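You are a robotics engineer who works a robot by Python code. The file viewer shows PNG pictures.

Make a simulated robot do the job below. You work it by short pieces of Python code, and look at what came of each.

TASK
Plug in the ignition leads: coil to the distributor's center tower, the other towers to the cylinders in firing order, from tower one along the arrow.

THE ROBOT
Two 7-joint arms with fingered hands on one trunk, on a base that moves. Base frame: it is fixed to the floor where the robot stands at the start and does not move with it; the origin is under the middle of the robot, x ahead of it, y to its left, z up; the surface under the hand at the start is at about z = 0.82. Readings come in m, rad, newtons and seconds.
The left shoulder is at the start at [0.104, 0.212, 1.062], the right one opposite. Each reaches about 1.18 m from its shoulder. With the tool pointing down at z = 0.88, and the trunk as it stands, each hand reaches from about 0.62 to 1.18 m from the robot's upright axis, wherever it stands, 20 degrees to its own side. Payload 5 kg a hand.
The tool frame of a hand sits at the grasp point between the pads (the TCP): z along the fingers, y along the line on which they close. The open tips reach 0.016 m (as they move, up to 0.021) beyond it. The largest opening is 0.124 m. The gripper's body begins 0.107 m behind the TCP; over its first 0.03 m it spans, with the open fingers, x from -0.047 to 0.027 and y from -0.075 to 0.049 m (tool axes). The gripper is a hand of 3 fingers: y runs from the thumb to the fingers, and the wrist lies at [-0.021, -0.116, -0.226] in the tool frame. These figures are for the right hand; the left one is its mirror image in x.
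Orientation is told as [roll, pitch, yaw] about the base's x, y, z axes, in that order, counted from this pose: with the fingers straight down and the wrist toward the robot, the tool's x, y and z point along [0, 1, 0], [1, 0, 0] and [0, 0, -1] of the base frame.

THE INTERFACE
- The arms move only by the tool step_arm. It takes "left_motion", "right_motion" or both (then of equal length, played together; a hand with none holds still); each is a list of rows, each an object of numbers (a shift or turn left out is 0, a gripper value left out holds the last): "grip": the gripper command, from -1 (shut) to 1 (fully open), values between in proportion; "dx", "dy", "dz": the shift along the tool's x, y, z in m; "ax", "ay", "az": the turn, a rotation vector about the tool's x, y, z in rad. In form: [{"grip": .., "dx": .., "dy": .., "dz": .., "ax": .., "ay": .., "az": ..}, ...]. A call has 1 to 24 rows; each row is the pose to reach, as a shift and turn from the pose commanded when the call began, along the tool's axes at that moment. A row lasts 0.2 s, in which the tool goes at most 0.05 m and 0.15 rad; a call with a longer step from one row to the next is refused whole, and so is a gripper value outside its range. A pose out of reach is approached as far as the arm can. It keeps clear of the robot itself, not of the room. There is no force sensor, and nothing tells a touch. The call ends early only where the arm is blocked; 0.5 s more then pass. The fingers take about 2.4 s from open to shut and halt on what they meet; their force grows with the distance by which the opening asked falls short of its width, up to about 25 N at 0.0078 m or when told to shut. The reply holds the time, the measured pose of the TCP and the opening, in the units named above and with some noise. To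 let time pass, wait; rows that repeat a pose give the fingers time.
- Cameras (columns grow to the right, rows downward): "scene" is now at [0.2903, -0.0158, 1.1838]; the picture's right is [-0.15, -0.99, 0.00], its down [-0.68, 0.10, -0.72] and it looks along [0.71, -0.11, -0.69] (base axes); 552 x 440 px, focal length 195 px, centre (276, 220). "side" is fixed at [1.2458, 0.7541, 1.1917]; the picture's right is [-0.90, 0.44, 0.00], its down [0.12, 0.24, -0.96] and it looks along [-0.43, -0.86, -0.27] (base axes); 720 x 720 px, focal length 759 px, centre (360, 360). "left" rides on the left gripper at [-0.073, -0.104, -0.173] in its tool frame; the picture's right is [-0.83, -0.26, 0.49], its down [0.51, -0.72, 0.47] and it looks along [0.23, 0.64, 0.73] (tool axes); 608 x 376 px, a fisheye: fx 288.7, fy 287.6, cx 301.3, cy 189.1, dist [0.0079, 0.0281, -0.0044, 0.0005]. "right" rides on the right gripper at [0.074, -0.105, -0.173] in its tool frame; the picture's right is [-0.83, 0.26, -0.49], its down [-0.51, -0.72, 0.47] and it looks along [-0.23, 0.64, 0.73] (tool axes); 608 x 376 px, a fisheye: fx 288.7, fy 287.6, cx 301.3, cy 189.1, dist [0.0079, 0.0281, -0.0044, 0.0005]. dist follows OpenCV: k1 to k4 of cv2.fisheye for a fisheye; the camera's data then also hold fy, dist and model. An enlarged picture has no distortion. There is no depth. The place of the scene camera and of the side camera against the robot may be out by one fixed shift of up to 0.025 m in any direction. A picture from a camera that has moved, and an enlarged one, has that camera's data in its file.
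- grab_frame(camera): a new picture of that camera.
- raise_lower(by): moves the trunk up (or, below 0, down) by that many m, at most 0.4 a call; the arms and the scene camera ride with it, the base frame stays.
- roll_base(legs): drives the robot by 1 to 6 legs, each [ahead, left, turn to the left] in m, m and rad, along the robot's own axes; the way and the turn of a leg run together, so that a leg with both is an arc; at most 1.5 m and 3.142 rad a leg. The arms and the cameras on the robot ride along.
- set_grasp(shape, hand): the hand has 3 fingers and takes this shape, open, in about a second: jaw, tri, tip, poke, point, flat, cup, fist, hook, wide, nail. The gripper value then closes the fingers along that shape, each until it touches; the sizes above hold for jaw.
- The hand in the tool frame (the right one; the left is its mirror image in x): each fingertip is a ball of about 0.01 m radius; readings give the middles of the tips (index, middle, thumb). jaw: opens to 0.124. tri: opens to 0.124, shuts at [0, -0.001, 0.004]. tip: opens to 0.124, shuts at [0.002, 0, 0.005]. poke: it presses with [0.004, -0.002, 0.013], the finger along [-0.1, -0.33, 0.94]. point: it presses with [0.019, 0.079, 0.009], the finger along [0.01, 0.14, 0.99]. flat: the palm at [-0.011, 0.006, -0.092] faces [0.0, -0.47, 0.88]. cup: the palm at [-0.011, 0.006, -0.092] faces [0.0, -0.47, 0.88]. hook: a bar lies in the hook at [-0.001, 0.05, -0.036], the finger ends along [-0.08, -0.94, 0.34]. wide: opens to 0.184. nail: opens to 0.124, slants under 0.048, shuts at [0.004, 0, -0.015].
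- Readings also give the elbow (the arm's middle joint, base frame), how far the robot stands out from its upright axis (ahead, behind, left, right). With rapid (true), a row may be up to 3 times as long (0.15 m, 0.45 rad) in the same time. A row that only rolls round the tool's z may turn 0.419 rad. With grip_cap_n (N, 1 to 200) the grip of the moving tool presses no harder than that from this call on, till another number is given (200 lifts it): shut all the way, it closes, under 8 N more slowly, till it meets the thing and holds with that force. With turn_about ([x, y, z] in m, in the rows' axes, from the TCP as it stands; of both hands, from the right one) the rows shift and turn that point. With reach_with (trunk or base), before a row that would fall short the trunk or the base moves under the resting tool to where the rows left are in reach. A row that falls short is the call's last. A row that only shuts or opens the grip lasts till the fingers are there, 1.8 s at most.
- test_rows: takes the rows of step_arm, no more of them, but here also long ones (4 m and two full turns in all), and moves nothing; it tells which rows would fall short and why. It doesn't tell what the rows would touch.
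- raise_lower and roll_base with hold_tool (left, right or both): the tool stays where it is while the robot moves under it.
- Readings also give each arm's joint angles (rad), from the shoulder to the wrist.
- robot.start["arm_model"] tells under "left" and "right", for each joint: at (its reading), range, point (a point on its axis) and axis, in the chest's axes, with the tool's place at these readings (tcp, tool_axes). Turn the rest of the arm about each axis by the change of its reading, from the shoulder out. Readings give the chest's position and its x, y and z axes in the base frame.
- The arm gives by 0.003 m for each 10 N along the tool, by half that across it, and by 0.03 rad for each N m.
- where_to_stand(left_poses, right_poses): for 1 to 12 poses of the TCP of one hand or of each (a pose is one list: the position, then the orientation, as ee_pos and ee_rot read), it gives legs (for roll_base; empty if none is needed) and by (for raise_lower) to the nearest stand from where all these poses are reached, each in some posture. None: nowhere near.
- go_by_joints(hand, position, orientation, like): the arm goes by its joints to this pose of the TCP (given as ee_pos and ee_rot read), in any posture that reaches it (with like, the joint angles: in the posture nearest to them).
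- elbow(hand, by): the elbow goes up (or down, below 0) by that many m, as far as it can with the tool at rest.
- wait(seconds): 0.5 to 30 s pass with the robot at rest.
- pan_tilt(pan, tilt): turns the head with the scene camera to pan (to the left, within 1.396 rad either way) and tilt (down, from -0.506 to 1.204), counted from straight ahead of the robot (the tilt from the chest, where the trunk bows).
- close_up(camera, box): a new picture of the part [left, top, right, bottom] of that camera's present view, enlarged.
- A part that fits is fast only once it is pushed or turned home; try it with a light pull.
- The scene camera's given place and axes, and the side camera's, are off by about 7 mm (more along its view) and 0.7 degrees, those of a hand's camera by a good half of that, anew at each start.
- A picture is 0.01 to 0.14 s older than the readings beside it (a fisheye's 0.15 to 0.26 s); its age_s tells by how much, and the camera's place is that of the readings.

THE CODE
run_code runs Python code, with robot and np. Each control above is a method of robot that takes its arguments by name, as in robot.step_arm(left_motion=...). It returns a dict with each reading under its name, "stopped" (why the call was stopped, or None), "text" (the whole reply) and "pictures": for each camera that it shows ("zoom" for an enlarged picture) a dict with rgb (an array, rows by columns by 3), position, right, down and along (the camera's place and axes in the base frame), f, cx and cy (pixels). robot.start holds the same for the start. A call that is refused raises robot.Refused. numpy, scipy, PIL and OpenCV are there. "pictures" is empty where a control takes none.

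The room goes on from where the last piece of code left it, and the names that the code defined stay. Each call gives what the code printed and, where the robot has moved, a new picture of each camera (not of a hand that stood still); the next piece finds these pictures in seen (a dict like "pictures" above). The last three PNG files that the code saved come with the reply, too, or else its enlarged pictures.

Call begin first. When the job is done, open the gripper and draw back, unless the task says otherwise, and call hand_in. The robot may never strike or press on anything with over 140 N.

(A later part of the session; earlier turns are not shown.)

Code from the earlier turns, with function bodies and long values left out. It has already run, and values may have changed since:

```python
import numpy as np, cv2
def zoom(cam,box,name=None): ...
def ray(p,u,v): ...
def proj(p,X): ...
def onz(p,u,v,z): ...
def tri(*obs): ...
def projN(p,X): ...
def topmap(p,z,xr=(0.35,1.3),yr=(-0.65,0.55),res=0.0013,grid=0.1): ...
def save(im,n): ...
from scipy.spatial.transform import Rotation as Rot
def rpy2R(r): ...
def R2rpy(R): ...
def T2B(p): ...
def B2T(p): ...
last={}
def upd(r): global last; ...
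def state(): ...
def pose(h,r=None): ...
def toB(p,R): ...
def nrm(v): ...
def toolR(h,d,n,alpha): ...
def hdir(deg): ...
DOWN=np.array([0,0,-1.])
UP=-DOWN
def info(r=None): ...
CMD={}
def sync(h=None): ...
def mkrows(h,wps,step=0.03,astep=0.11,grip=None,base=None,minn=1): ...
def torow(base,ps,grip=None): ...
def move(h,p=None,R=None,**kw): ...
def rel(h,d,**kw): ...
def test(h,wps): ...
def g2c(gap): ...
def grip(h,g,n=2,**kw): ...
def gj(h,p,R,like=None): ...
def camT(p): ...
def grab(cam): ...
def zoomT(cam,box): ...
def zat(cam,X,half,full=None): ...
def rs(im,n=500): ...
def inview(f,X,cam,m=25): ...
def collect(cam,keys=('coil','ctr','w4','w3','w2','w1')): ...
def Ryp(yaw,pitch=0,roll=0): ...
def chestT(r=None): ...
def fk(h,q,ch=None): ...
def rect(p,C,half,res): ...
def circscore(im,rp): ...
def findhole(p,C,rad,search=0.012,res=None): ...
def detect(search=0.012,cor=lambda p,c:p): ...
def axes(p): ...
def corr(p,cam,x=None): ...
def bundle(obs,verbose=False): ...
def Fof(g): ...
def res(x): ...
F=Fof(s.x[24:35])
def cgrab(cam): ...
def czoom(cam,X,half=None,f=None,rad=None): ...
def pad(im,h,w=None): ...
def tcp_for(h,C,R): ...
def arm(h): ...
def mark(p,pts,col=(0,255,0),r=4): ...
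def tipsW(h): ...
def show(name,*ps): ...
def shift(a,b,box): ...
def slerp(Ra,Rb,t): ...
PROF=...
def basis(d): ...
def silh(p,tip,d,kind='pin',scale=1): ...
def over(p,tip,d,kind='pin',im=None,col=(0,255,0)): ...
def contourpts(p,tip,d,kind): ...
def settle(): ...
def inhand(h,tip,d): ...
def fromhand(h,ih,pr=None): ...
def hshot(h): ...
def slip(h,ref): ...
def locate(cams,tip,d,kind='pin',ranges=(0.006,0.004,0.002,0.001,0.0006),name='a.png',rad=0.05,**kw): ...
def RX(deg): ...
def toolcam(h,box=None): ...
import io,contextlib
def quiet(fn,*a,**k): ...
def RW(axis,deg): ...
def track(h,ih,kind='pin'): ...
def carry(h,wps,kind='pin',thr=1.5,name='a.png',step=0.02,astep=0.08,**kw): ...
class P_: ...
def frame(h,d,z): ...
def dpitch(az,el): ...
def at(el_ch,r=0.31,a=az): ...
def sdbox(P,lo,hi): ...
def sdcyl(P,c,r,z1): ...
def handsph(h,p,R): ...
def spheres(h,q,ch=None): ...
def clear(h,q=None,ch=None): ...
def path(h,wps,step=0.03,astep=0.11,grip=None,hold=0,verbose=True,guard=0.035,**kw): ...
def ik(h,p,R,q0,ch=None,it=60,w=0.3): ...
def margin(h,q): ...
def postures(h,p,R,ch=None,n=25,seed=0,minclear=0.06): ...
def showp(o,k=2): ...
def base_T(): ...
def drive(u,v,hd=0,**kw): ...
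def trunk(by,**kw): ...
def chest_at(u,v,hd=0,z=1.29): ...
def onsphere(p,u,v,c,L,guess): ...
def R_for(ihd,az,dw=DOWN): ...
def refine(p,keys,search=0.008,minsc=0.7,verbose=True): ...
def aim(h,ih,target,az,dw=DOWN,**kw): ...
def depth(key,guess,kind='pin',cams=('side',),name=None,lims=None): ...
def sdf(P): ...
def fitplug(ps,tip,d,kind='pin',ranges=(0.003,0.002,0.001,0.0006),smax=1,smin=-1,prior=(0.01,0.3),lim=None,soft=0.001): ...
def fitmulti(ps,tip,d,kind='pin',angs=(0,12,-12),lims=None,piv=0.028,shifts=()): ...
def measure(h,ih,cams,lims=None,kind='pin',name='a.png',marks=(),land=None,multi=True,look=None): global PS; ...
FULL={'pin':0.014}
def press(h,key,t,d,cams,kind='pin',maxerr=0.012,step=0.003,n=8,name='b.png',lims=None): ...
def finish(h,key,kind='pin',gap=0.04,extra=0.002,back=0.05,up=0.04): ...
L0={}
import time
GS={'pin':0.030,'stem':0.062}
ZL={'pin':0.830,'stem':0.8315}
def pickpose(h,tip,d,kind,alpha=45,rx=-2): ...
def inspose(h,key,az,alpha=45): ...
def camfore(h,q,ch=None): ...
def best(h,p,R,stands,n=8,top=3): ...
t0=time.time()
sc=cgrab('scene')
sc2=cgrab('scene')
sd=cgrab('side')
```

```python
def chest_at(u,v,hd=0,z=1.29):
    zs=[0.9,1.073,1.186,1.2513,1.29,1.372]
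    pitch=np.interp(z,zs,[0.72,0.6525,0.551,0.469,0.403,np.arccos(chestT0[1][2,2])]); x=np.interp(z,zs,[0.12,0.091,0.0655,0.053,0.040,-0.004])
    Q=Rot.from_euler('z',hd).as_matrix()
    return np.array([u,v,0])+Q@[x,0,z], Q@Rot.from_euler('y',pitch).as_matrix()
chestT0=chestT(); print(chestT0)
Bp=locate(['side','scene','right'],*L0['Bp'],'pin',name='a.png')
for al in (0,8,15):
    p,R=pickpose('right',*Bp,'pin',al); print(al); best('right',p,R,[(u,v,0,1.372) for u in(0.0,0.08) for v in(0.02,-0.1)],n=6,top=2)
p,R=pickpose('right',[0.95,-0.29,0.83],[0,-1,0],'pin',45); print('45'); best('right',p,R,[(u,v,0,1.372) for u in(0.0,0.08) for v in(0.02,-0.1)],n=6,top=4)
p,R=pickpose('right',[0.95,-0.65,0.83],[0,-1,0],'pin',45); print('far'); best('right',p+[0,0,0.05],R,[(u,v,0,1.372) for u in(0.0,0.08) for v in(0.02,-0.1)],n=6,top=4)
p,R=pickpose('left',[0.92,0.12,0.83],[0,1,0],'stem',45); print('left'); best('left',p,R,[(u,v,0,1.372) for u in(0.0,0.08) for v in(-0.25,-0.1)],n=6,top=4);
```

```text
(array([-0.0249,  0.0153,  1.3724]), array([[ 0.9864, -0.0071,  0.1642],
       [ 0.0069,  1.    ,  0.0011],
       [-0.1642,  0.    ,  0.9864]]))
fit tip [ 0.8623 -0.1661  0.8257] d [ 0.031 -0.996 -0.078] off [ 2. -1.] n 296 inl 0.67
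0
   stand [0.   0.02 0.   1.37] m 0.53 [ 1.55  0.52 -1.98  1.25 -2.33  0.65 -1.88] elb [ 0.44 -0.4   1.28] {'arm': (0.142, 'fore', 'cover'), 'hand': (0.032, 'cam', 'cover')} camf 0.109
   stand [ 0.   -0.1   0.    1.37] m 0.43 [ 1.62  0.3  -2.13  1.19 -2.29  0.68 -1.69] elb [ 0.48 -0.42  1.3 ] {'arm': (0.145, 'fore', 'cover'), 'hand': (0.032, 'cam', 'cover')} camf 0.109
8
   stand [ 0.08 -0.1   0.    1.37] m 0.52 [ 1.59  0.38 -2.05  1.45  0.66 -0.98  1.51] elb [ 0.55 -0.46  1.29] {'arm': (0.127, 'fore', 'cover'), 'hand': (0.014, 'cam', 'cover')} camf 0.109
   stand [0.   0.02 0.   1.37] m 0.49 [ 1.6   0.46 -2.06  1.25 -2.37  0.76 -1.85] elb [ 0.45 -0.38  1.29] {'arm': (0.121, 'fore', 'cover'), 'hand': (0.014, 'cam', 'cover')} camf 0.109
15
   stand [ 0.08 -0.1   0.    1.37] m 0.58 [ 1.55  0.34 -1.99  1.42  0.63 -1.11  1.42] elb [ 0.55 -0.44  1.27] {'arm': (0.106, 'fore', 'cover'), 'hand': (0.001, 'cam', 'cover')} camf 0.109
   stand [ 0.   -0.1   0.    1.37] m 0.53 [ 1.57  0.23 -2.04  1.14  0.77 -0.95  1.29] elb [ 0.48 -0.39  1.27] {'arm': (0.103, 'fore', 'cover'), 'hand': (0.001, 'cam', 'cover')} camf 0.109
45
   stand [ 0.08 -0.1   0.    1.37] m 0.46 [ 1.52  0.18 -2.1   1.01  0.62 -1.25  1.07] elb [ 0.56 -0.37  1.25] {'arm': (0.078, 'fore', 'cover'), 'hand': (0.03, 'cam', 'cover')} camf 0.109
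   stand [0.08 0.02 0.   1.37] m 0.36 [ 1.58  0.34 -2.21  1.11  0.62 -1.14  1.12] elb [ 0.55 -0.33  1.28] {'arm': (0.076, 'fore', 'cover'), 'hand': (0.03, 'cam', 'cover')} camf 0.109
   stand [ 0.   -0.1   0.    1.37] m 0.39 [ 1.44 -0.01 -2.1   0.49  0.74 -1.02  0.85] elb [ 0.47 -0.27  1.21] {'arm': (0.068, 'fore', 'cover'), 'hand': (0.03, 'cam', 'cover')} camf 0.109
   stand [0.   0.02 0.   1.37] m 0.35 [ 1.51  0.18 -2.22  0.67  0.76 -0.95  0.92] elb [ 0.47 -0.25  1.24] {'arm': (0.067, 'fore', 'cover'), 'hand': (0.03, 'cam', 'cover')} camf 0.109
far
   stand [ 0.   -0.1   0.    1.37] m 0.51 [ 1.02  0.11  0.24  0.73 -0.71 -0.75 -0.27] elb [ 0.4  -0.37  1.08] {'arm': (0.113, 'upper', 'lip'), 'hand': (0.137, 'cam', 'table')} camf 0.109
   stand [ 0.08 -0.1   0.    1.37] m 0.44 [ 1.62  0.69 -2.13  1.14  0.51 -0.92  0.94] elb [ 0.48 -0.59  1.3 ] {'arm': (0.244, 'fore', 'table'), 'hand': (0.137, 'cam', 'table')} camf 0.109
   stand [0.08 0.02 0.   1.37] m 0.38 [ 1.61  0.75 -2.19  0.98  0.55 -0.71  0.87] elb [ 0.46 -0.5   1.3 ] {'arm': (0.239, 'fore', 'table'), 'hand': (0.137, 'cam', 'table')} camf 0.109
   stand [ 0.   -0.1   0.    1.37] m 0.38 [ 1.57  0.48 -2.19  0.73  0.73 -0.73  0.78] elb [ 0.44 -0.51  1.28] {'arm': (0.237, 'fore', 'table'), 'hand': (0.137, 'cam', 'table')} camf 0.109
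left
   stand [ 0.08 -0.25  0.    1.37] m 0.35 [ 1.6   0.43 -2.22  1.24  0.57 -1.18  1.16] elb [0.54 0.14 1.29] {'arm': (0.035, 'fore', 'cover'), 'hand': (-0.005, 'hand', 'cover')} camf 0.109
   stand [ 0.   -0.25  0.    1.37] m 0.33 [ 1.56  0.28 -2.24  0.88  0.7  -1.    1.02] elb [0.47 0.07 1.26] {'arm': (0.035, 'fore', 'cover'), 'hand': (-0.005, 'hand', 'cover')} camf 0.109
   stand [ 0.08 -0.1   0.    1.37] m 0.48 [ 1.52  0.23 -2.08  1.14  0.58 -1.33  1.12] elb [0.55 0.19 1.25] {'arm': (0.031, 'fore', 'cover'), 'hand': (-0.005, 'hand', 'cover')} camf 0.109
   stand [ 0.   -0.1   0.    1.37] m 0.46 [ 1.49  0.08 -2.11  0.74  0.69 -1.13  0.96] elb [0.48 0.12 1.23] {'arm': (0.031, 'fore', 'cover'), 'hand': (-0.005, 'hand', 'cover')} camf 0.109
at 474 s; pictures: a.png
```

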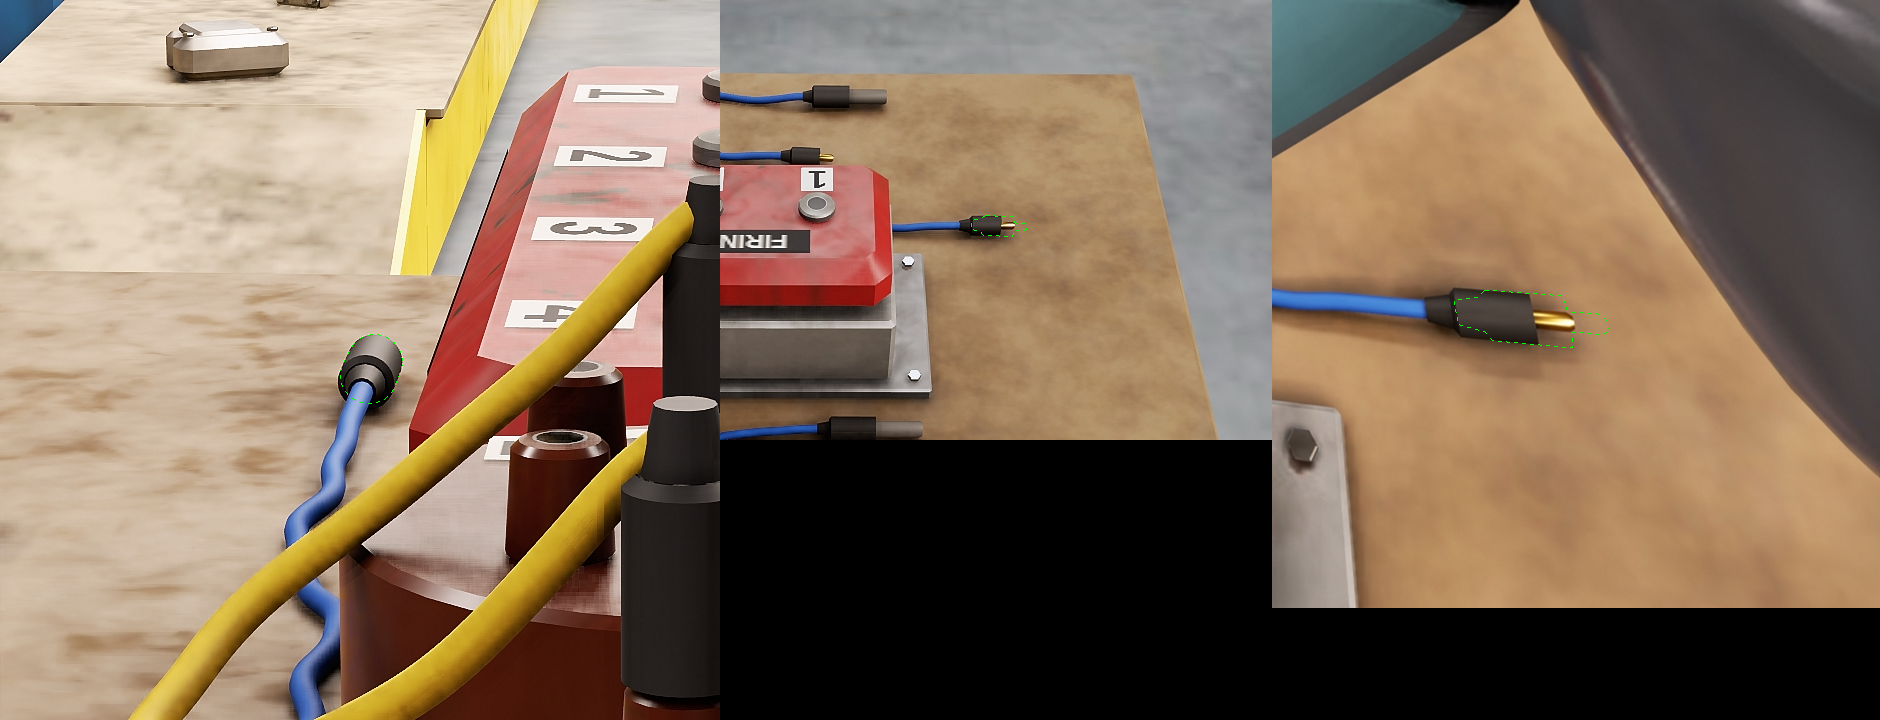

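```python
def lying(cams,tip,d,kind,name='a.png',ax=(-0.012,-0.006,0,0.006,0.012),lat=(0,),yaws=(0,),lim=None,rad=None):
    L=PROF[kind][-1][0]; d=nrm([d[0],d[1],0]); tip=np.array([tip[0],tip[1],ZL[kind]]); e=np.cross(UP,d)
    ps=[czoom(c,tip-d*L/2,rad=rad or (0.05 if kind=='pin' else 0.065)) for c in cams]; best=None
    for a in ax:
      for l in lat:
        for y in yaws:
            dd=RW(UP,y)@d; buf=io.StringIO()
            with contextlib.redirect_stdout(buf): t,dd=fitplug(ps,tip-d*L/2+dd*L/2+a*d+l*e,dd,kind,ranges=(0.004,0.002,0.001,0.0006),lim=lim,prior=(0.01,0.1))
            s=buf.getvalue().split(); sc=int(s[-3])*float(s[-1])-(abs(dd[2])*200)
            if best is None or sc>best[0]: best=(sc,t,dd,[p['position'].copy() for p in ps],buf.getvalue())
    for p,q in zip(ps,best[3]): p['position']=q
    print(best[4],end='')
    if name: show(name,*[over(p,best[1],best[2],kind) for p in ps])
    return best[1],best[2]
Bp=lying(['side','scene','right'],[0.862,-0.153,0.83],[0,-1,0],'pin',ax=(-0.004,0,0.004))
def jpath(h,q1,q0=None):
    q0=np.array(last[h+'_joint angles'] if q0 is None else q0)
    for t in np.linspace(0,1,7):
        q=q0+(np.array(q1)-q0)*t; p,R,P,A=fk(h,q); print('  tcp',p.round(2),'elb',P[3].round(2),clear(h,q))
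p,R=pickpose('right',*Bp,'pin',5); pa=p+[0,-0.1,0.3]
q,e=ik('right',pa,R,[1.55,0.38,-2.05,1.25,0.66,-0.98,1.51]); print(q.round(2),e); jpath('right',q)
```

```text
fit tip [ 0.8605 -0.1532  0.8302] d [-0.005 -1.     0.029] off [ 0.7 -0.8] n 466 inl 0.7
[ 1.97  0.69 -1.98  1.43  1.19 -0.92  0.93] 1.8215882643390913e-06
  tcp [ 0.81 -0.04  1.21] elb [ 0.36 -0.47  1.51] {'arm': (0.395, 'fore', 'cover'), 'hand': (0.279, 'hand', 'cover')}
  tcp [ 0.85 -0.43  1.41] elb [ 0.19 -0.58  1.57] {'arm': (0.524, 'fore', 'lip'), 'hand': (0.512, 'hand', 'lip')}
  tcp [ 0.72 -0.78  1.43] elb [ 0.06 -0.65  1.5 ] {'arm': (0.555, 'fore', 'lip'), 'hand': (0.549, 'hand', 'lip')}
  tcp [ 0.65 -0.89  1.22] elb [ 0.03 -0.67  1.36] {'arm': (0.464, 'fore', 'lip'), 'hand': (0.458, 'hand', 'lip')}
  tcp [ 0.74 -0.71  1.02] elb [ 0.13 -0.64  1.27] {'arm': (0.32, 'fore', 'lip'), 'hand': (0.273, 'cam', 'lip')}
  tcp [ 0.84 -0.42  1.02] elb [ 0.28 -0.57  1.3 ] {'arm': (0.289, 'fore', 'lip'), 'hand': (0.233, 'hand', 'table')}
  tcp [ 0.86 -0.22  1.13] elb [ 0.38 -0.47  1.45] {'arm': (0.413, 'fore', 'cover'), 'hand': (0.292, 'hand', 'cover')}
at 474 s; pictures: a.png
```

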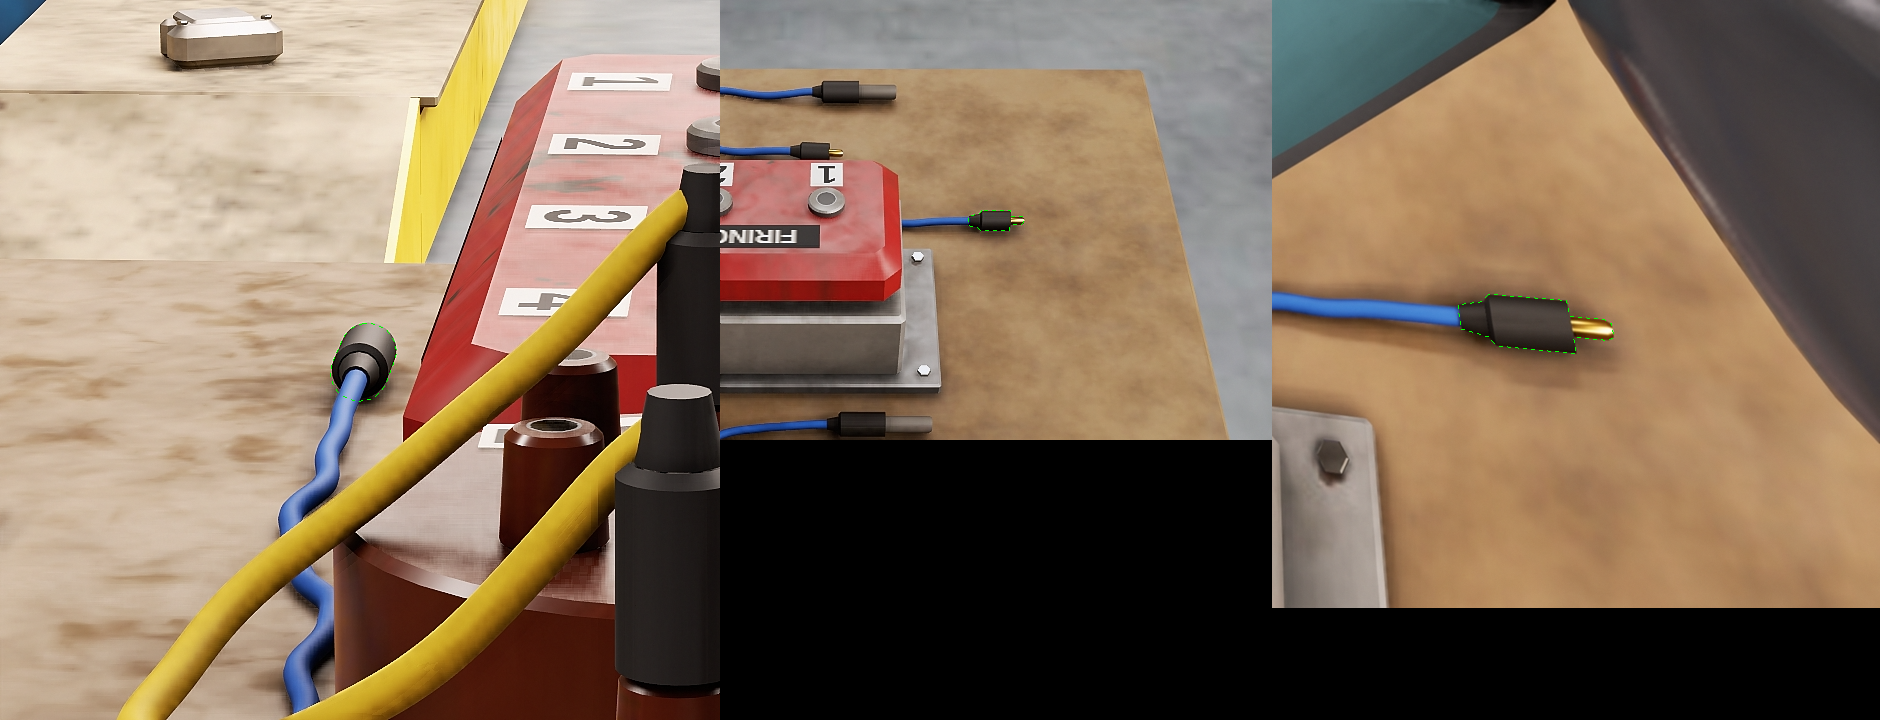

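```python
gj('right',pa,R,like=q)
move('left',[0.68,0.42,1.22])
drive(0.06,-0.10)
upd(robot.pan_tilt(pan=0.0,tilt=0.7))
grip('right',g2c(0.036),grip_cap_n=12)
move('right',p+[0,0,0.10],R); settle(); info()
Bp=lying(['side','scene','right'],*Bp,'pin',ax=(-0.004,0,0.004))
```

```text
Traceback (most recent call last):
  File "code93", line 1, in <module>
    gj('right',pa,R,like=q)
    ~~^^^^^^^^^^^^^^^^^^^^^
  File "code11", line 45, in gj
    r=upd(robot.go_by_joints(hand=h,position=[float(x) for x in q[:3]],orientation=[float(x) for x in q[3:]],**kw)); sync(h)
          ~~~~~~~~~~~~~~~~~~^^^^^^^^^^^^^^^^^^^^^^^^^^^^^^^^^^^^^^^^^^^^^^^^^^^^^^^^^^^^^^^^^^^^^^^^^^^^^^^^^^^^^^
Refused: it found no way there; nothing moved
at 474 s; pictures: scene, side
```

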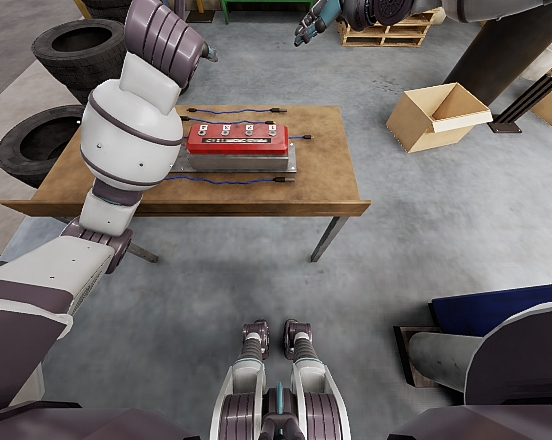

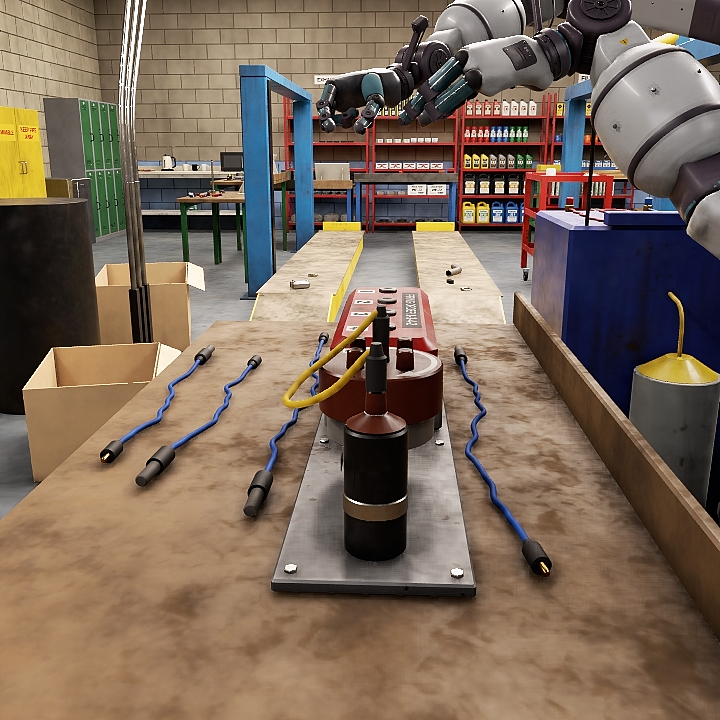

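```python
upd(robot.elbow(hand='right',by=-0.3)); info()
print(test('right',[(pa,R)]))
```

```text
left p [0.6936 0.2134 1.2192] z [ 0.765 -0.351 -0.54 ] x [-0.503  0.197 -0.841] gap 0.0391 tip elbow [0.255 0.445 1.03 ] 
   q [0.752, 0.501, -0.452, 2.222, -0.049, -1.705, 1.986] tips [[-0.0006, 0.0299, 0.0062], [0.0128, -0.0041, -0.057], [-0.0001, -0.0311, 0.0032]]
right p [ 0.8124 -0.0393  1.2162] z [ 0.07   0.816 -0.574] x [0.047 0.572 0.819] gap 0.0278 tip elbow [ 0.356 -0.504  1.446] 
   q [-1.147, 2.37, 1.105, 1.625, -1.625, 0.19, -1.724] tips [[0.0017, 0.0235, 0.0051], [-0.0127, -0.0031, -0.0563], [0.0003, -0.0259, 0.0041]]
base [-0.02   0.018] 0.007 chest [-0.0249  0.0158  1.3722] trunk [-0.553, 0.011] stopped None t 475.7
every row is in reach
right fingertips at the last pose, as now bent (base frame): [[0.662, -0.63, 1.13], [0.631, -0.624, 1.191], [0.617, -0.607, 1.129]]
at 476 s; pictures: scene, side
```

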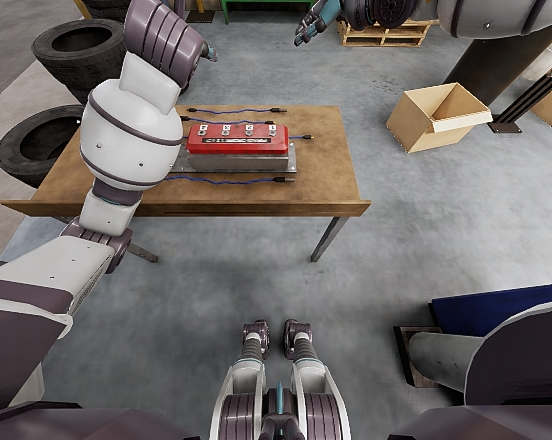

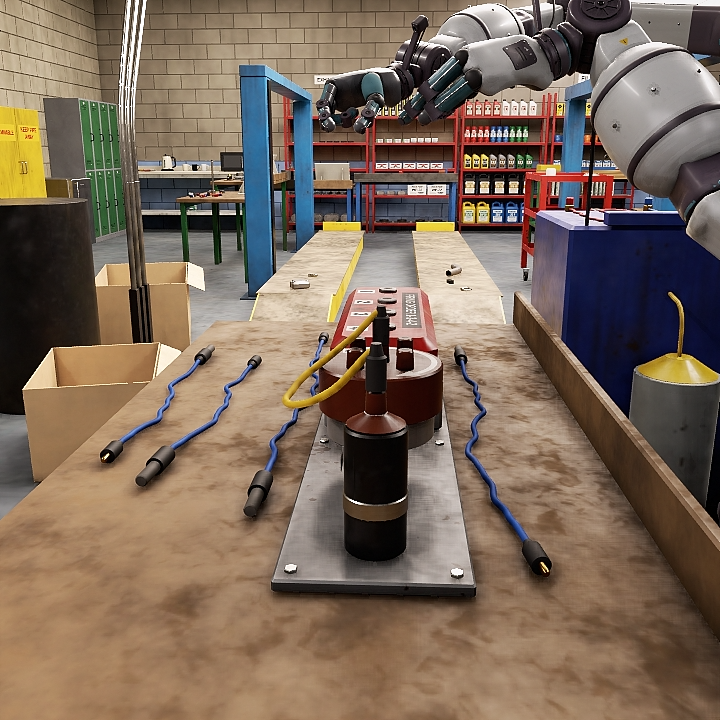

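```python
Rm=toolR('right',DOWN,hdir(30),35)
pm=np.array([0.62,-0.42,1.25])
print(test('right',[(pm,Rm)]))
move('right',pm,Rm)
o=postures('right',pm,Rm,n=30)
for m,q,c,e in o[:12]: print(round(m,2),q.round(2),e.round(2))
```

```text
every row is in reach
right fingertips at the last pose, as now bent (base frame): [[0.339, -0.696, 1.249], [0.28, -0.668, 1.272], [0.336, -0.646, 1.248]]
right at [ 0.6198 -0.4205  1.2511] err mm [-0.2 -0.5  1.1] gap 0.0278 q [-0.75, 1.55, 0.9, 2.27, -2.58, 0.99, -0.73] {'arm': (0.427, 'fore', 'lip'), 'hand': (0.378, 'hand', 'lip')}
0.24 [-0.69  1.56  0.83  2.27  0.56 -1.    2.41] [ 0.03 -0.67  1.37]
0.24 [ 0.81 -0.1   0.68  2.27  0.04 -1.74  0.64] [ 0.31 -0.17  1.01]
0.24 [ 0.7   0.06  0.57  2.27  0.15 -1.72  0.85] [ 0.27 -0.24  0.98]
0.24 [-0.42  1.56  0.57  2.27  0.56 -1.    2.41] [ 0.03 -0.67  1.36]
0.24 [-0.52  1.56  0.67  2.27  0.56 -1.    2.41] [ 0.03 -0.67  1.36]
0.24 [ 0.41  0.69  0.28  2.27  0.47 -1.49  1.55] [ 0.12 -0.51  1.02]
0.24 [ 0.55  0.34  0.41  2.27  0.32 -1.64  1.19] [ 0.19 -0.37  0.97]
0.24 [ 0.22  1.65 -0.13  2.27  0.54 -0.94  2.51] [ 0.03 -0.67  1.41]
0.24 [ 0.17  1.34  0.1   2.27 -2.56  1.12 -0.96] [ 0.03 -0.66  1.27]
0.24 [ 1.91  1.58 -1.76  2.27  0.55 -0.99  2.42] [ 0.03 -0.67  1.37]
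0.24 [ 0.24  1.17  0.14  2.27 -2.57  1.22 -1.13] [ 0.05 -0.64  1.19]
0.24 [ 0.59  0.25  0.46  2.27  0.26 -1.68  1.08] [ 0.22 -0.33  0.97]
at 480 s; pictures: scene, right, side
```

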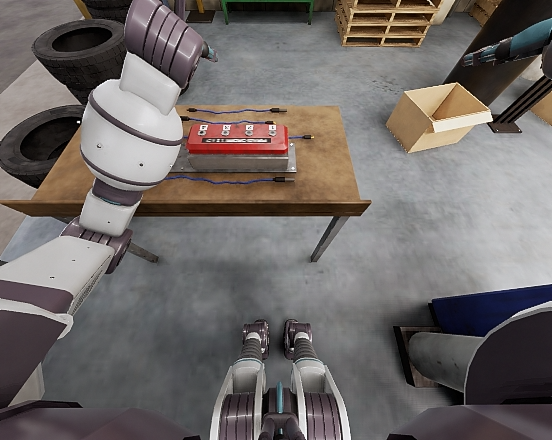

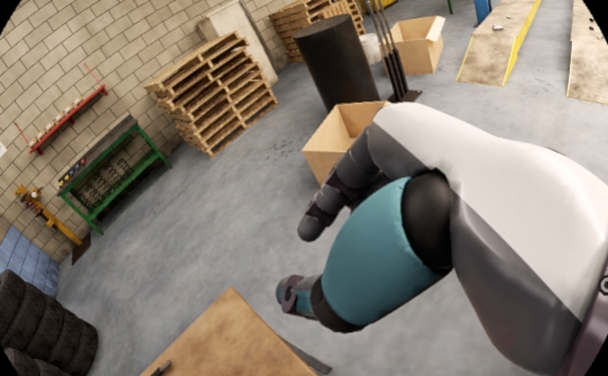

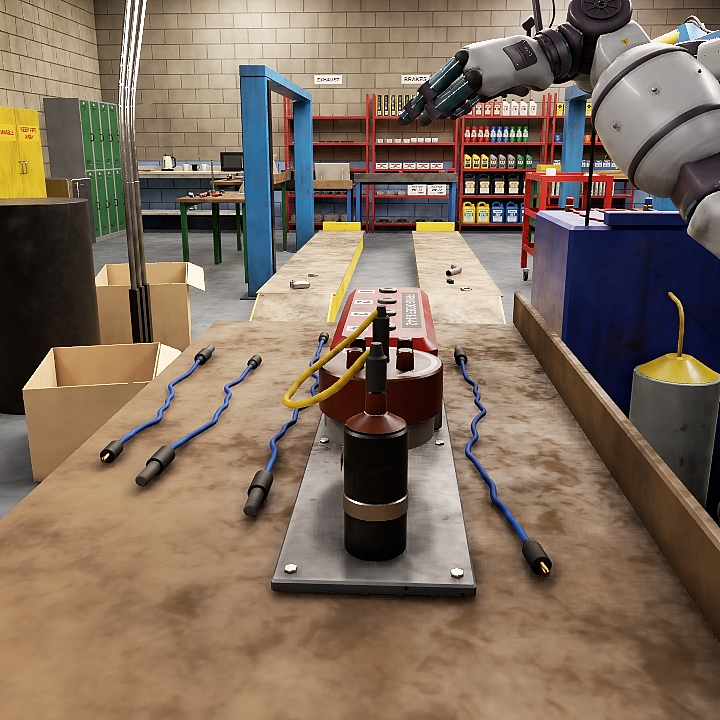

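```python
for az in (60,85,100):
    p_,R_=inspose('right','t1',az,42); print(az)
    best('right',p_,R_,[(u,v,0,z) for u in(-0.05,0.08) for v in(0.2,0.4) for z in(1.29,)],n=8,top=5)
```

```text
60
   stand [-0.05  0.4   0.    1.29] m 0.65 [ 1.45  0.52 -1.25  1.86  0.29 -1.18  2.16] elb [ 0.39 -0.02  1.08] {'arm': (0.108, 'upper', 'lip'), 'hand': (0.045, 'hand', 'dist')} camf 0.109
   stand [0.08 0.4  0.   1.29] m 0.34 [ 1.46  0.61 -1.38  2.18  0.21 -1.38  2.35] elb [ 0.5  -0.06  1.09] {'arm': (0.107, 'upper', 'lip'), 'hand': (0.045, 'hand', 'dist')} camf 0.109
   stand [-0.05  0.2   0.    1.29] m 0.20 [ 1.01 -0.2  -0.67  1.59 -0.22 -1.27  1.56] elb [0.3  0.1  0.92] {'arm': (0.044, 'fore', 'lip'), 'hand': (0.045, 'hand', 'dist')} camf 0.109
   stand [-0.05  0.4   0.    1.29] m 0.36 [ 0.86 -0.04 -0.38  1.86 -0.02 -1.3   1.25] elb [0.25 0.22 0.87] {'arm': (0.032, 'fore', 'lip'), 'hand': (0.045, 'hand', 'dist')} camf 0.109
   stand [-0.05  0.2   0.    1.29] m 0.05 [ 2.41 -0.19 -2.46  1.59  0.67 -0.79 -2.95] elb [0.44 0.1  1.45] {'arm': (0.189, 'fore', 'cover'), 'hand': (0.045, 'hand', 'dist')} camf 0.109
85
   stand [-0.05  0.4   0.    1.29] m 0.77 [ 1.47  0.6  -1.21  1.74  0.74 -0.76  1.59] elb [ 0.38 -0.05  1.09] {'arm': (0.126, 'fore', 'cover'), 'hand': (0.046, 'hand', 'dist')} camf 0.109
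   stand [0.08 0.4  0.   1.29] m 0.42 [ 1.4   0.72 -1.24  2.09  0.54 -0.9   1.83] elb [ 0.47 -0.1   1.08] {'arm': (0.103, 'upper', 'lip'), 'hand': (0.045, 'hand', 'dist')} camf 0.109
   stand [-0.05  0.4   0.    1.29] m 0.43 [ 1.24  0.48 -0.87  1.74 -2.43  0.93 -1.8 ] elb [ 0.35 -0.01  1.01] {'arm': (0.069, 'upper', 'lip'), 'hand': (0.045, 'hand', 'dist')} camf 0.109
   stand [-0.05  0.2   0.    1.29] m 0.59 [ 1.41  0.19 -1.13  1.53  0.51 -0.93  1.63] elb [ 0.42 -0.07  1.04] {'arm': (0.065, 'upper', 'lip'), 'hand': (0.045, 'hand', 'dist')} camf 0.109
   stand [-0.05  0.2   0.    1.29] m 0.36 [ 1.12 -0.04 -0.68  1.54  0.35 -1.1   1.19] elb [0.34 0.03 0.94] {'arm': (0.031, 'fore', 'lip'), 'hand': (0.046, 'hand', 'dist')} camf 0.109
100
   stand [-0.05  0.4   0.    1.29] m 0.91 [ 1.47  0.58 -1.16  1.61  1.21 -0.69  1.01] elb [ 0.38 -0.05  1.09] {'arm': (0.11, 'fore', 'cover'), 'hand': (0.045, 'hand', 'dist')} camf 0.109
   stand [-0.05  0.2   0.    1.29] m 0.65 [ 1.56  0.25 -1.28  1.42 -2.18  0.69 -1.85] elb [ 0.44 -0.09  1.1 ] {'arm': (0.106, 'fore', 'cover'), 'hand': (0.045, 'hand', 'dist')} camf 0.109
   stand [-0.05  0.2   0.    1.29] m 0.60 [ 1.44  0.2  -1.1   1.42  0.9  -0.79  1.18] elb [ 0.43 -0.08  1.06] {'arm': (0.078, 'upper', 'lip'), 'hand': (0.045, 'hand', 'dist')} camf 0.109
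   stand [-0.05  0.4   0.    1.29] m 0.58 [ 2.04  0.58 -1.98  1.61 -1.75  0.19 -1.82] elb [ 0.43 -0.05  1.3 ] {'arm': (0.148, 'fore', 'cover'), 'hand': (0.045, 'hand', 'dist')} camf 0.109
   stand [0.08 0.4  0.   1.29] m 0.53 [ 1.31  0.69 -1.07  1.98  0.94 -0.79  1.29] elb [ 0.45 -0.09  1.06] {'arm': (0.076, 'upper', 'lip'), 'hand': (0.045, 'hand', 'dist')} camf 0.109
at 480 s; pictures: none, as the robot has not moved
```

```python
q,e=ik('right',pm,Rm,[0.7,1.2,-0.4,2.27,0.56,-1.15,2.1]); print(q.round(2),e)
try:
    gj('right',pm,Rm,like=q)
    p,R=pickpose('right',*Bp,'pin',5); pa=p+[0,-0.1,0.3]
    print(test('right',[(pa,R)]))
    ok=move('right',pa,R)
    move('left',[0.68,0.42,1.22])
    info()
except robot.Refused as ex: print(ex)
```

```text
[ 0.36  1.61 -0.24  2.27  0.55 -0.97  2.46] 1.101537063896707e-06
right gj [ 0.6224 -0.4197  1.2497] None [0.012, 1.583, 0.091, 2.258, 0.534, -0.976, 2.445]
every row is in reach
right fingertips at the last pose, as now bent (base frame): [[0.659, -0.631, 1.129], [0.628, -0.624, 1.19], [0.614, -0.608, 1.129]]
right at [ 0.8592 -0.2253  1.1341] err mm [-2.3 -1.3 -0.2] gap 0.0277 q [1.33, 0.63, -0.94, 1.43, 0.72, -1.38, 0.58] {'arm': (0.276, 'upper', 'lip'), 'hand': (0.292, 'hand', 'cover')}
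left at [0.6797 0.4211 1.219 ] err mm [-0.3  1.1 -1. ] gap 0.0391 q [0.5, 0.8, -0.05, 2.18, 0.29, -1.41, 1.89] {'arm': (0.256, 'fore', 'lip'), 'hand': (0.208, 'hand', 'p_ctr')}
left p [0.6797 0.4211 1.219 ] z [ 0.766 -0.349 -0.54 ] x [-0.504  0.197 -0.841] gap 0.0391 tip elbow [0.135 0.57  1.064] 
   q [0.501, 0.796, -0.052, 2.182, 0.291, -1.408, 1.892] tips [[-0.0006, 0.0299, 0.0062], [0.0128, -0.0041, -0.057], [-0.0001, -0.0311, 0.0032]]
right p [ 0.8598 -0.2268  1.1332] z [ 0.028 -0.09  -0.996] x [ 0.008  0.996 -0.09 ] gap 0.0277 tip elbow [ 0.376 -0.454  1.233] 
   q [1.332, 0.634, -0.935, 1.433, 0.723, -1.377, 0.585] tips [[0.0023, 0.0246, 0.0047], [-0.0127, -0.0031, -0.0563], [0.0003, -0.0259, 0.0041]]
base [-0.02   0.018] 0.007 chest [-0.0246  0.0157  1.3723] trunk [-0.553, 0.011] stopped None t 492.0
at 492 s; pictures: scene, right, left, side
```

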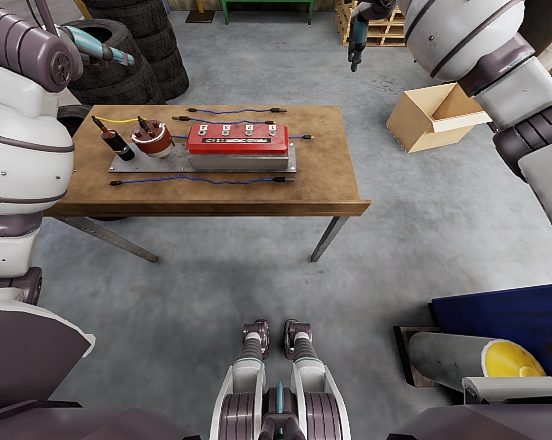

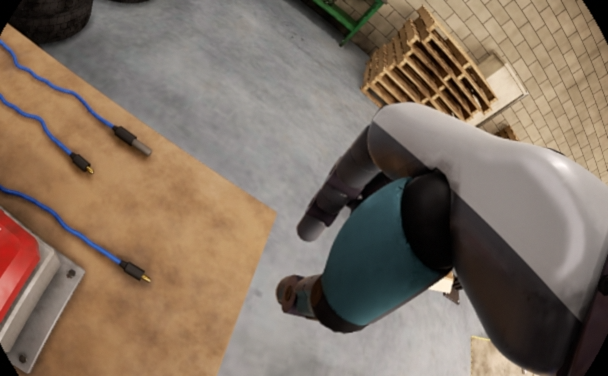

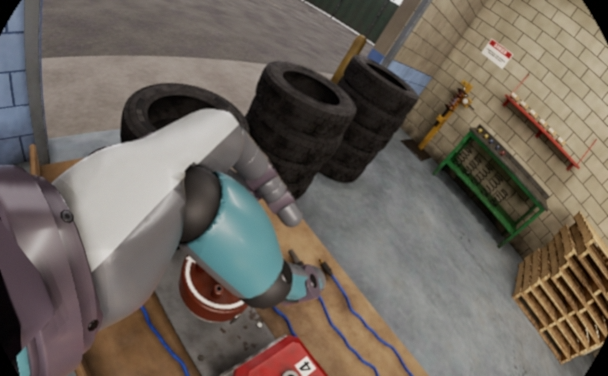

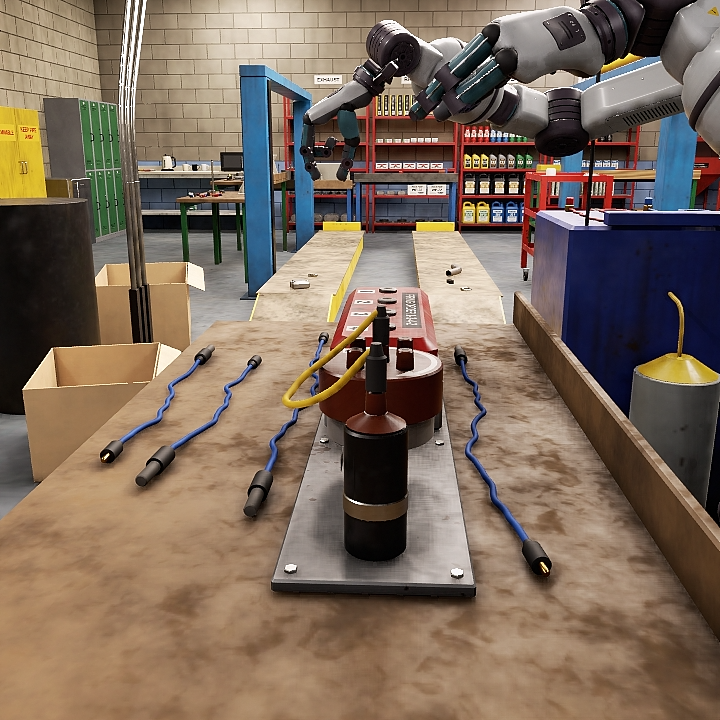

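```python
drive(0.07,-0.10)
upd(robot.pan_tilt(pan=0.0,tilt=0.7))
grip('right',g2c(0.034),grip_cap_n=12)
p,R=pickpose('right',*Bp,'pin',5)
move('right',p+[0,0,0.15],R); move('right',p+[0,0,0.035],R,step=0.02); settle(); info()
Bp2=lying(['side','scene','right'],*Bp,'pin',ax=(-0.004,0,0.004))
print(tipsW('right'))
```

```text
base (array([ 0.0713, -0.1013]), 0.01200000000000001) None
gap 0.0318 tips [[0.0005, 0.027, 0.0051], [-0.0127, -0.0031, -0.0563], [-0.0016, -0.0278, 0.0038]] None
right at [ 0.8631 -0.1232  0.9833] err mm [ 1.6  0.8 -1. ] gap 0.0318 q [1.16, 0.41, -1.09, 1.58, 0.43, -1.45, 0.94] {'arm': (0.187, 'upper', 'lip'), 'hand': (0.127, 'hand', 'cover')}
right at [ 0.8612 -0.1248  0.8702] err mm [-0.3 -0.8  0.9] gap 0.0318 q [1.06, 0.39, -1.14, 1.46, 0.33, -1.29, 0.98] {'arm': (0.134, 'fore', 'cover'), 'hand': (0.055, 'cam', 'cover')}
left p [0.7699 0.3032 1.2179] z [ 0.765 -0.348 -0.542] x [-0.505  0.198 -0.84 ] gap 0.0391 tip elbow [0.228 0.451 1.06 ] 
   q [0.503, 0.796, -0.052, 2.182, 0.29, -1.41, 1.892] tips [[-0.0006, 0.0299, 0.0062], [0.0128, -0.0041, -0.057], [-0.0001, -0.0311, 0.0032]]
right p [ 0.8612 -0.1247  0.8702] z [ 0.03  -0.09  -0.996] x [ 0.006  0.996 -0.09 ] gap 0.0318 tip elbow [ 0.452 -0.461  1.096] 
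   q [1.056, 0.389, -1.141, 1.461, 0.333, -1.286, 0.979] tips [[0.0005, 0.027, 0.0051], [-0.0127, -0.0031, -0.0563], [-0.0016, -0.0278, 0.0038]]
base [ 0.0712 -0.1013] 0.012 chest [ 0.0652 -0.1028  1.3732] trunk [-0.553, 0.011] stopped None t 501.2
fit tip [ 0.8605 -0.1521  0.8303] d [ 0.004 -1.     0.   ] off [1.1 1.1] n 412 inl 0.71
[array([ 0.8884, -0.1247,  0.8659]), array([ 0.8564, -0.1323,  0.9273]), array([ 0.8335, -0.1265,  0.8657])]
at 501 s; pictures: scene, right, left, side, a.png
```

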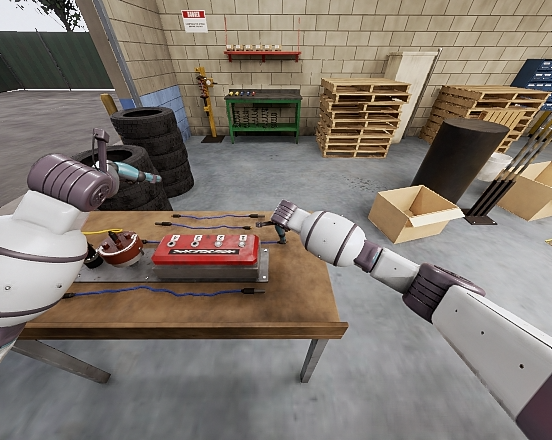

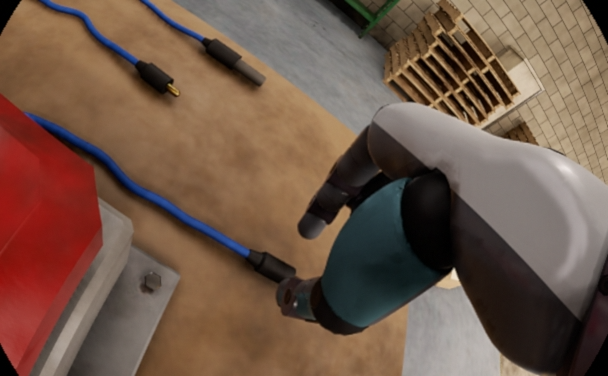

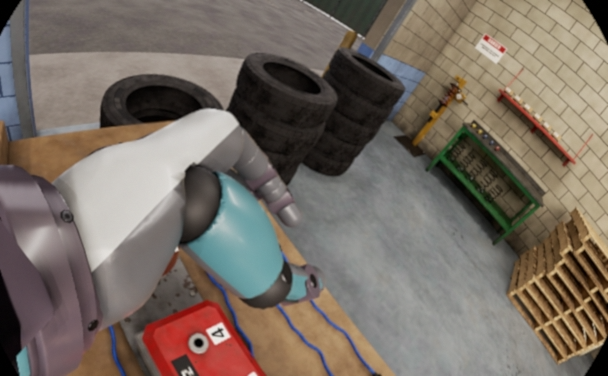

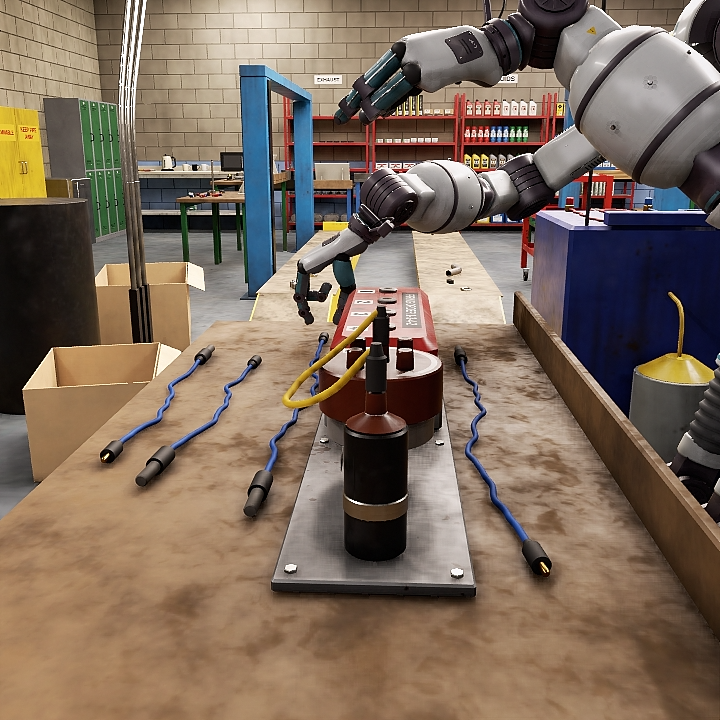

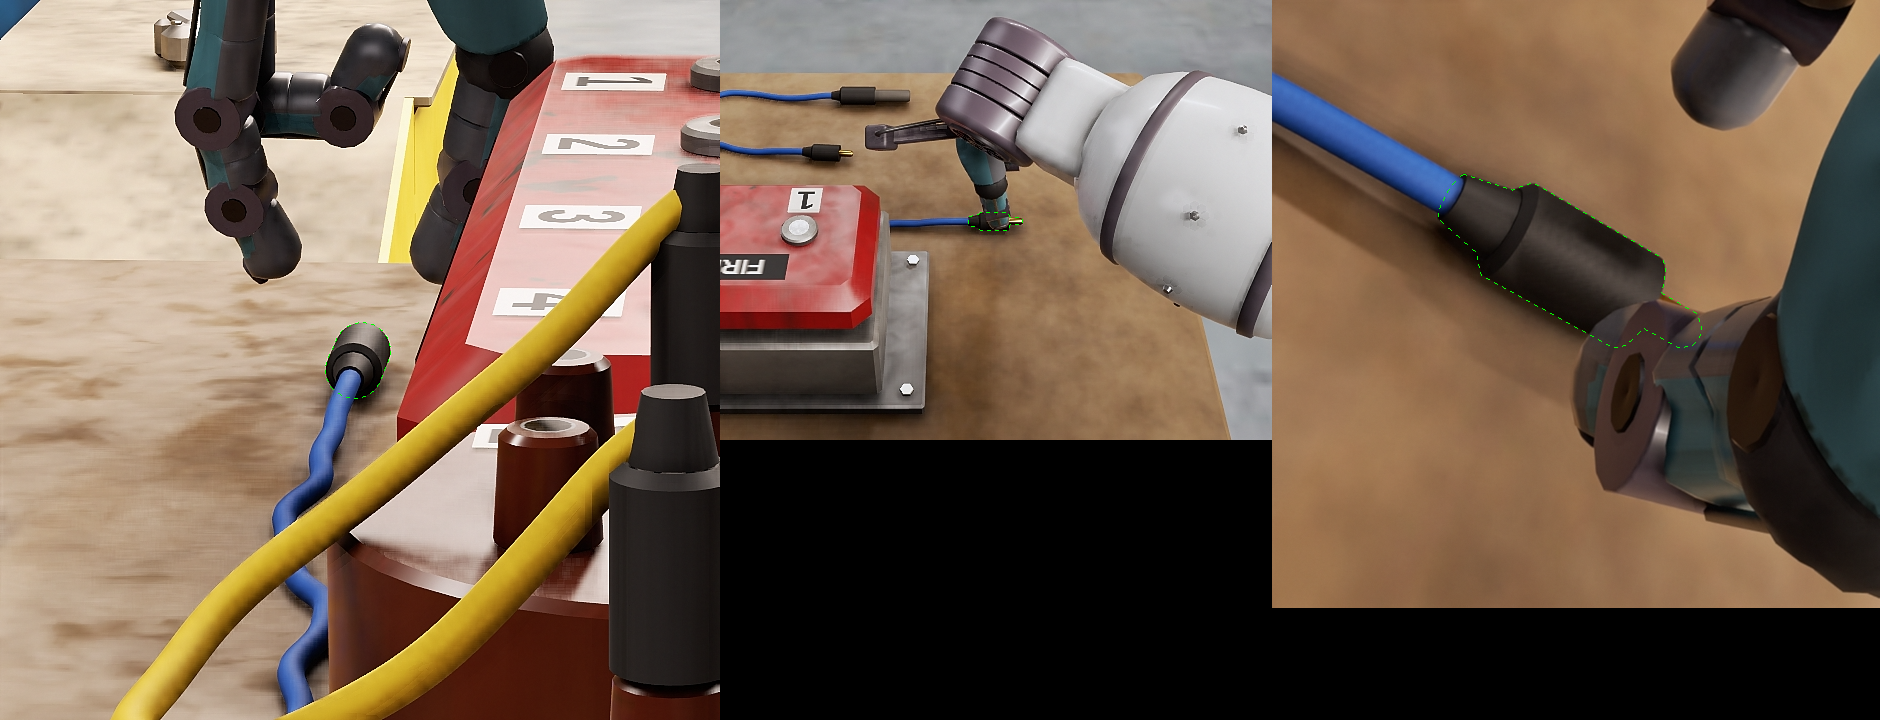

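```python
DIA={'pin':0.018,'stem':0.021}
def pinch(h,p,R,kind,dz=-0.0005):
    ok=move(h,p+[0,0,0.002],R,step=0.012,verbose=False); settle()
    grip(h,g2c(DIA[kind]+0.006),grip_cap_n=12)
    ok&=move(h,p+[0,0,dz],R,step=0.004); settle()
    grip(h,-1,n=3,grip_cap_n=12); settle()
    T=np.array(last[h+'_fingertips']); print('tip dist',np.linalg.norm(T[0]-T[2]).round(4),'err',((pose(h)[0]-CMD[h][0])*1000).round(1)); return ok
Bp=Bp2; p,R=pickpose('right',*Bp,'pin',5)
pinch('right',p,R,'pin')
rel('right',[0,0,0.005],step=0.004); settle()
ih=inhand('right',Bp[0]+[0,0,0.005],Bp[1]); ih,u0,im0=track('right',ih)
rel('right',[0.04,-0.07,0],step=0.012); settle(); ih,u1,im1=track('right',ih); print(u1-u0)
show('a.png',im0,im1)
```

```text
gap 0.0208 tips [[0.0023, 0.0229, 0.0062], [-0.0129, -0.0033, -0.0571], [-0.0005, -0.0226, 0.0042]] None
right at [ 0.8629 -0.1219  0.8384] err mm [1.7 1.  4.6] gap 0.0224 q [1.03, 0.38, -1.16, 1.41, 0.31, -1.23, 0.99] {'arm': (0.111, 'fore', 'cover'), 'hand': (0.021, 'cam', 'cover')}
gap 0.0108 tips [[0.004, 0.0138, 0.0044], [-0.0131, -0.0052, -0.0642], [-0.0017, -0.0167, 0.0042]] None
tip dist 0.031 err [0.1 0.3 3. ]
right at [ 0.8613 -0.1235  0.84  ] err mm [ 0.  -0.6  1.2] gap 0.0108 q [1.03, 0.38, -1.16, 1.42, 0.31, -1.23, 0.99] {'arm': (0.111, 'fore', 'cover'), 'hand': (0.023, 'cam', 'cover')}
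right at [ 0.9022 -0.1933  0.8386] err mm [ 1.  -0.3 -0.2] gap 0.01 q [1.06, 0.44, -1.13, 1.34, 0.39, -1.13, 0.89] {'arm': (0.14, 'fore', 'lip'), 'hand': (0.049, 'hand', 'table')}
[-0.3874 -0.0222]
at 511 s; pictures: scene, right, side, a.png
```

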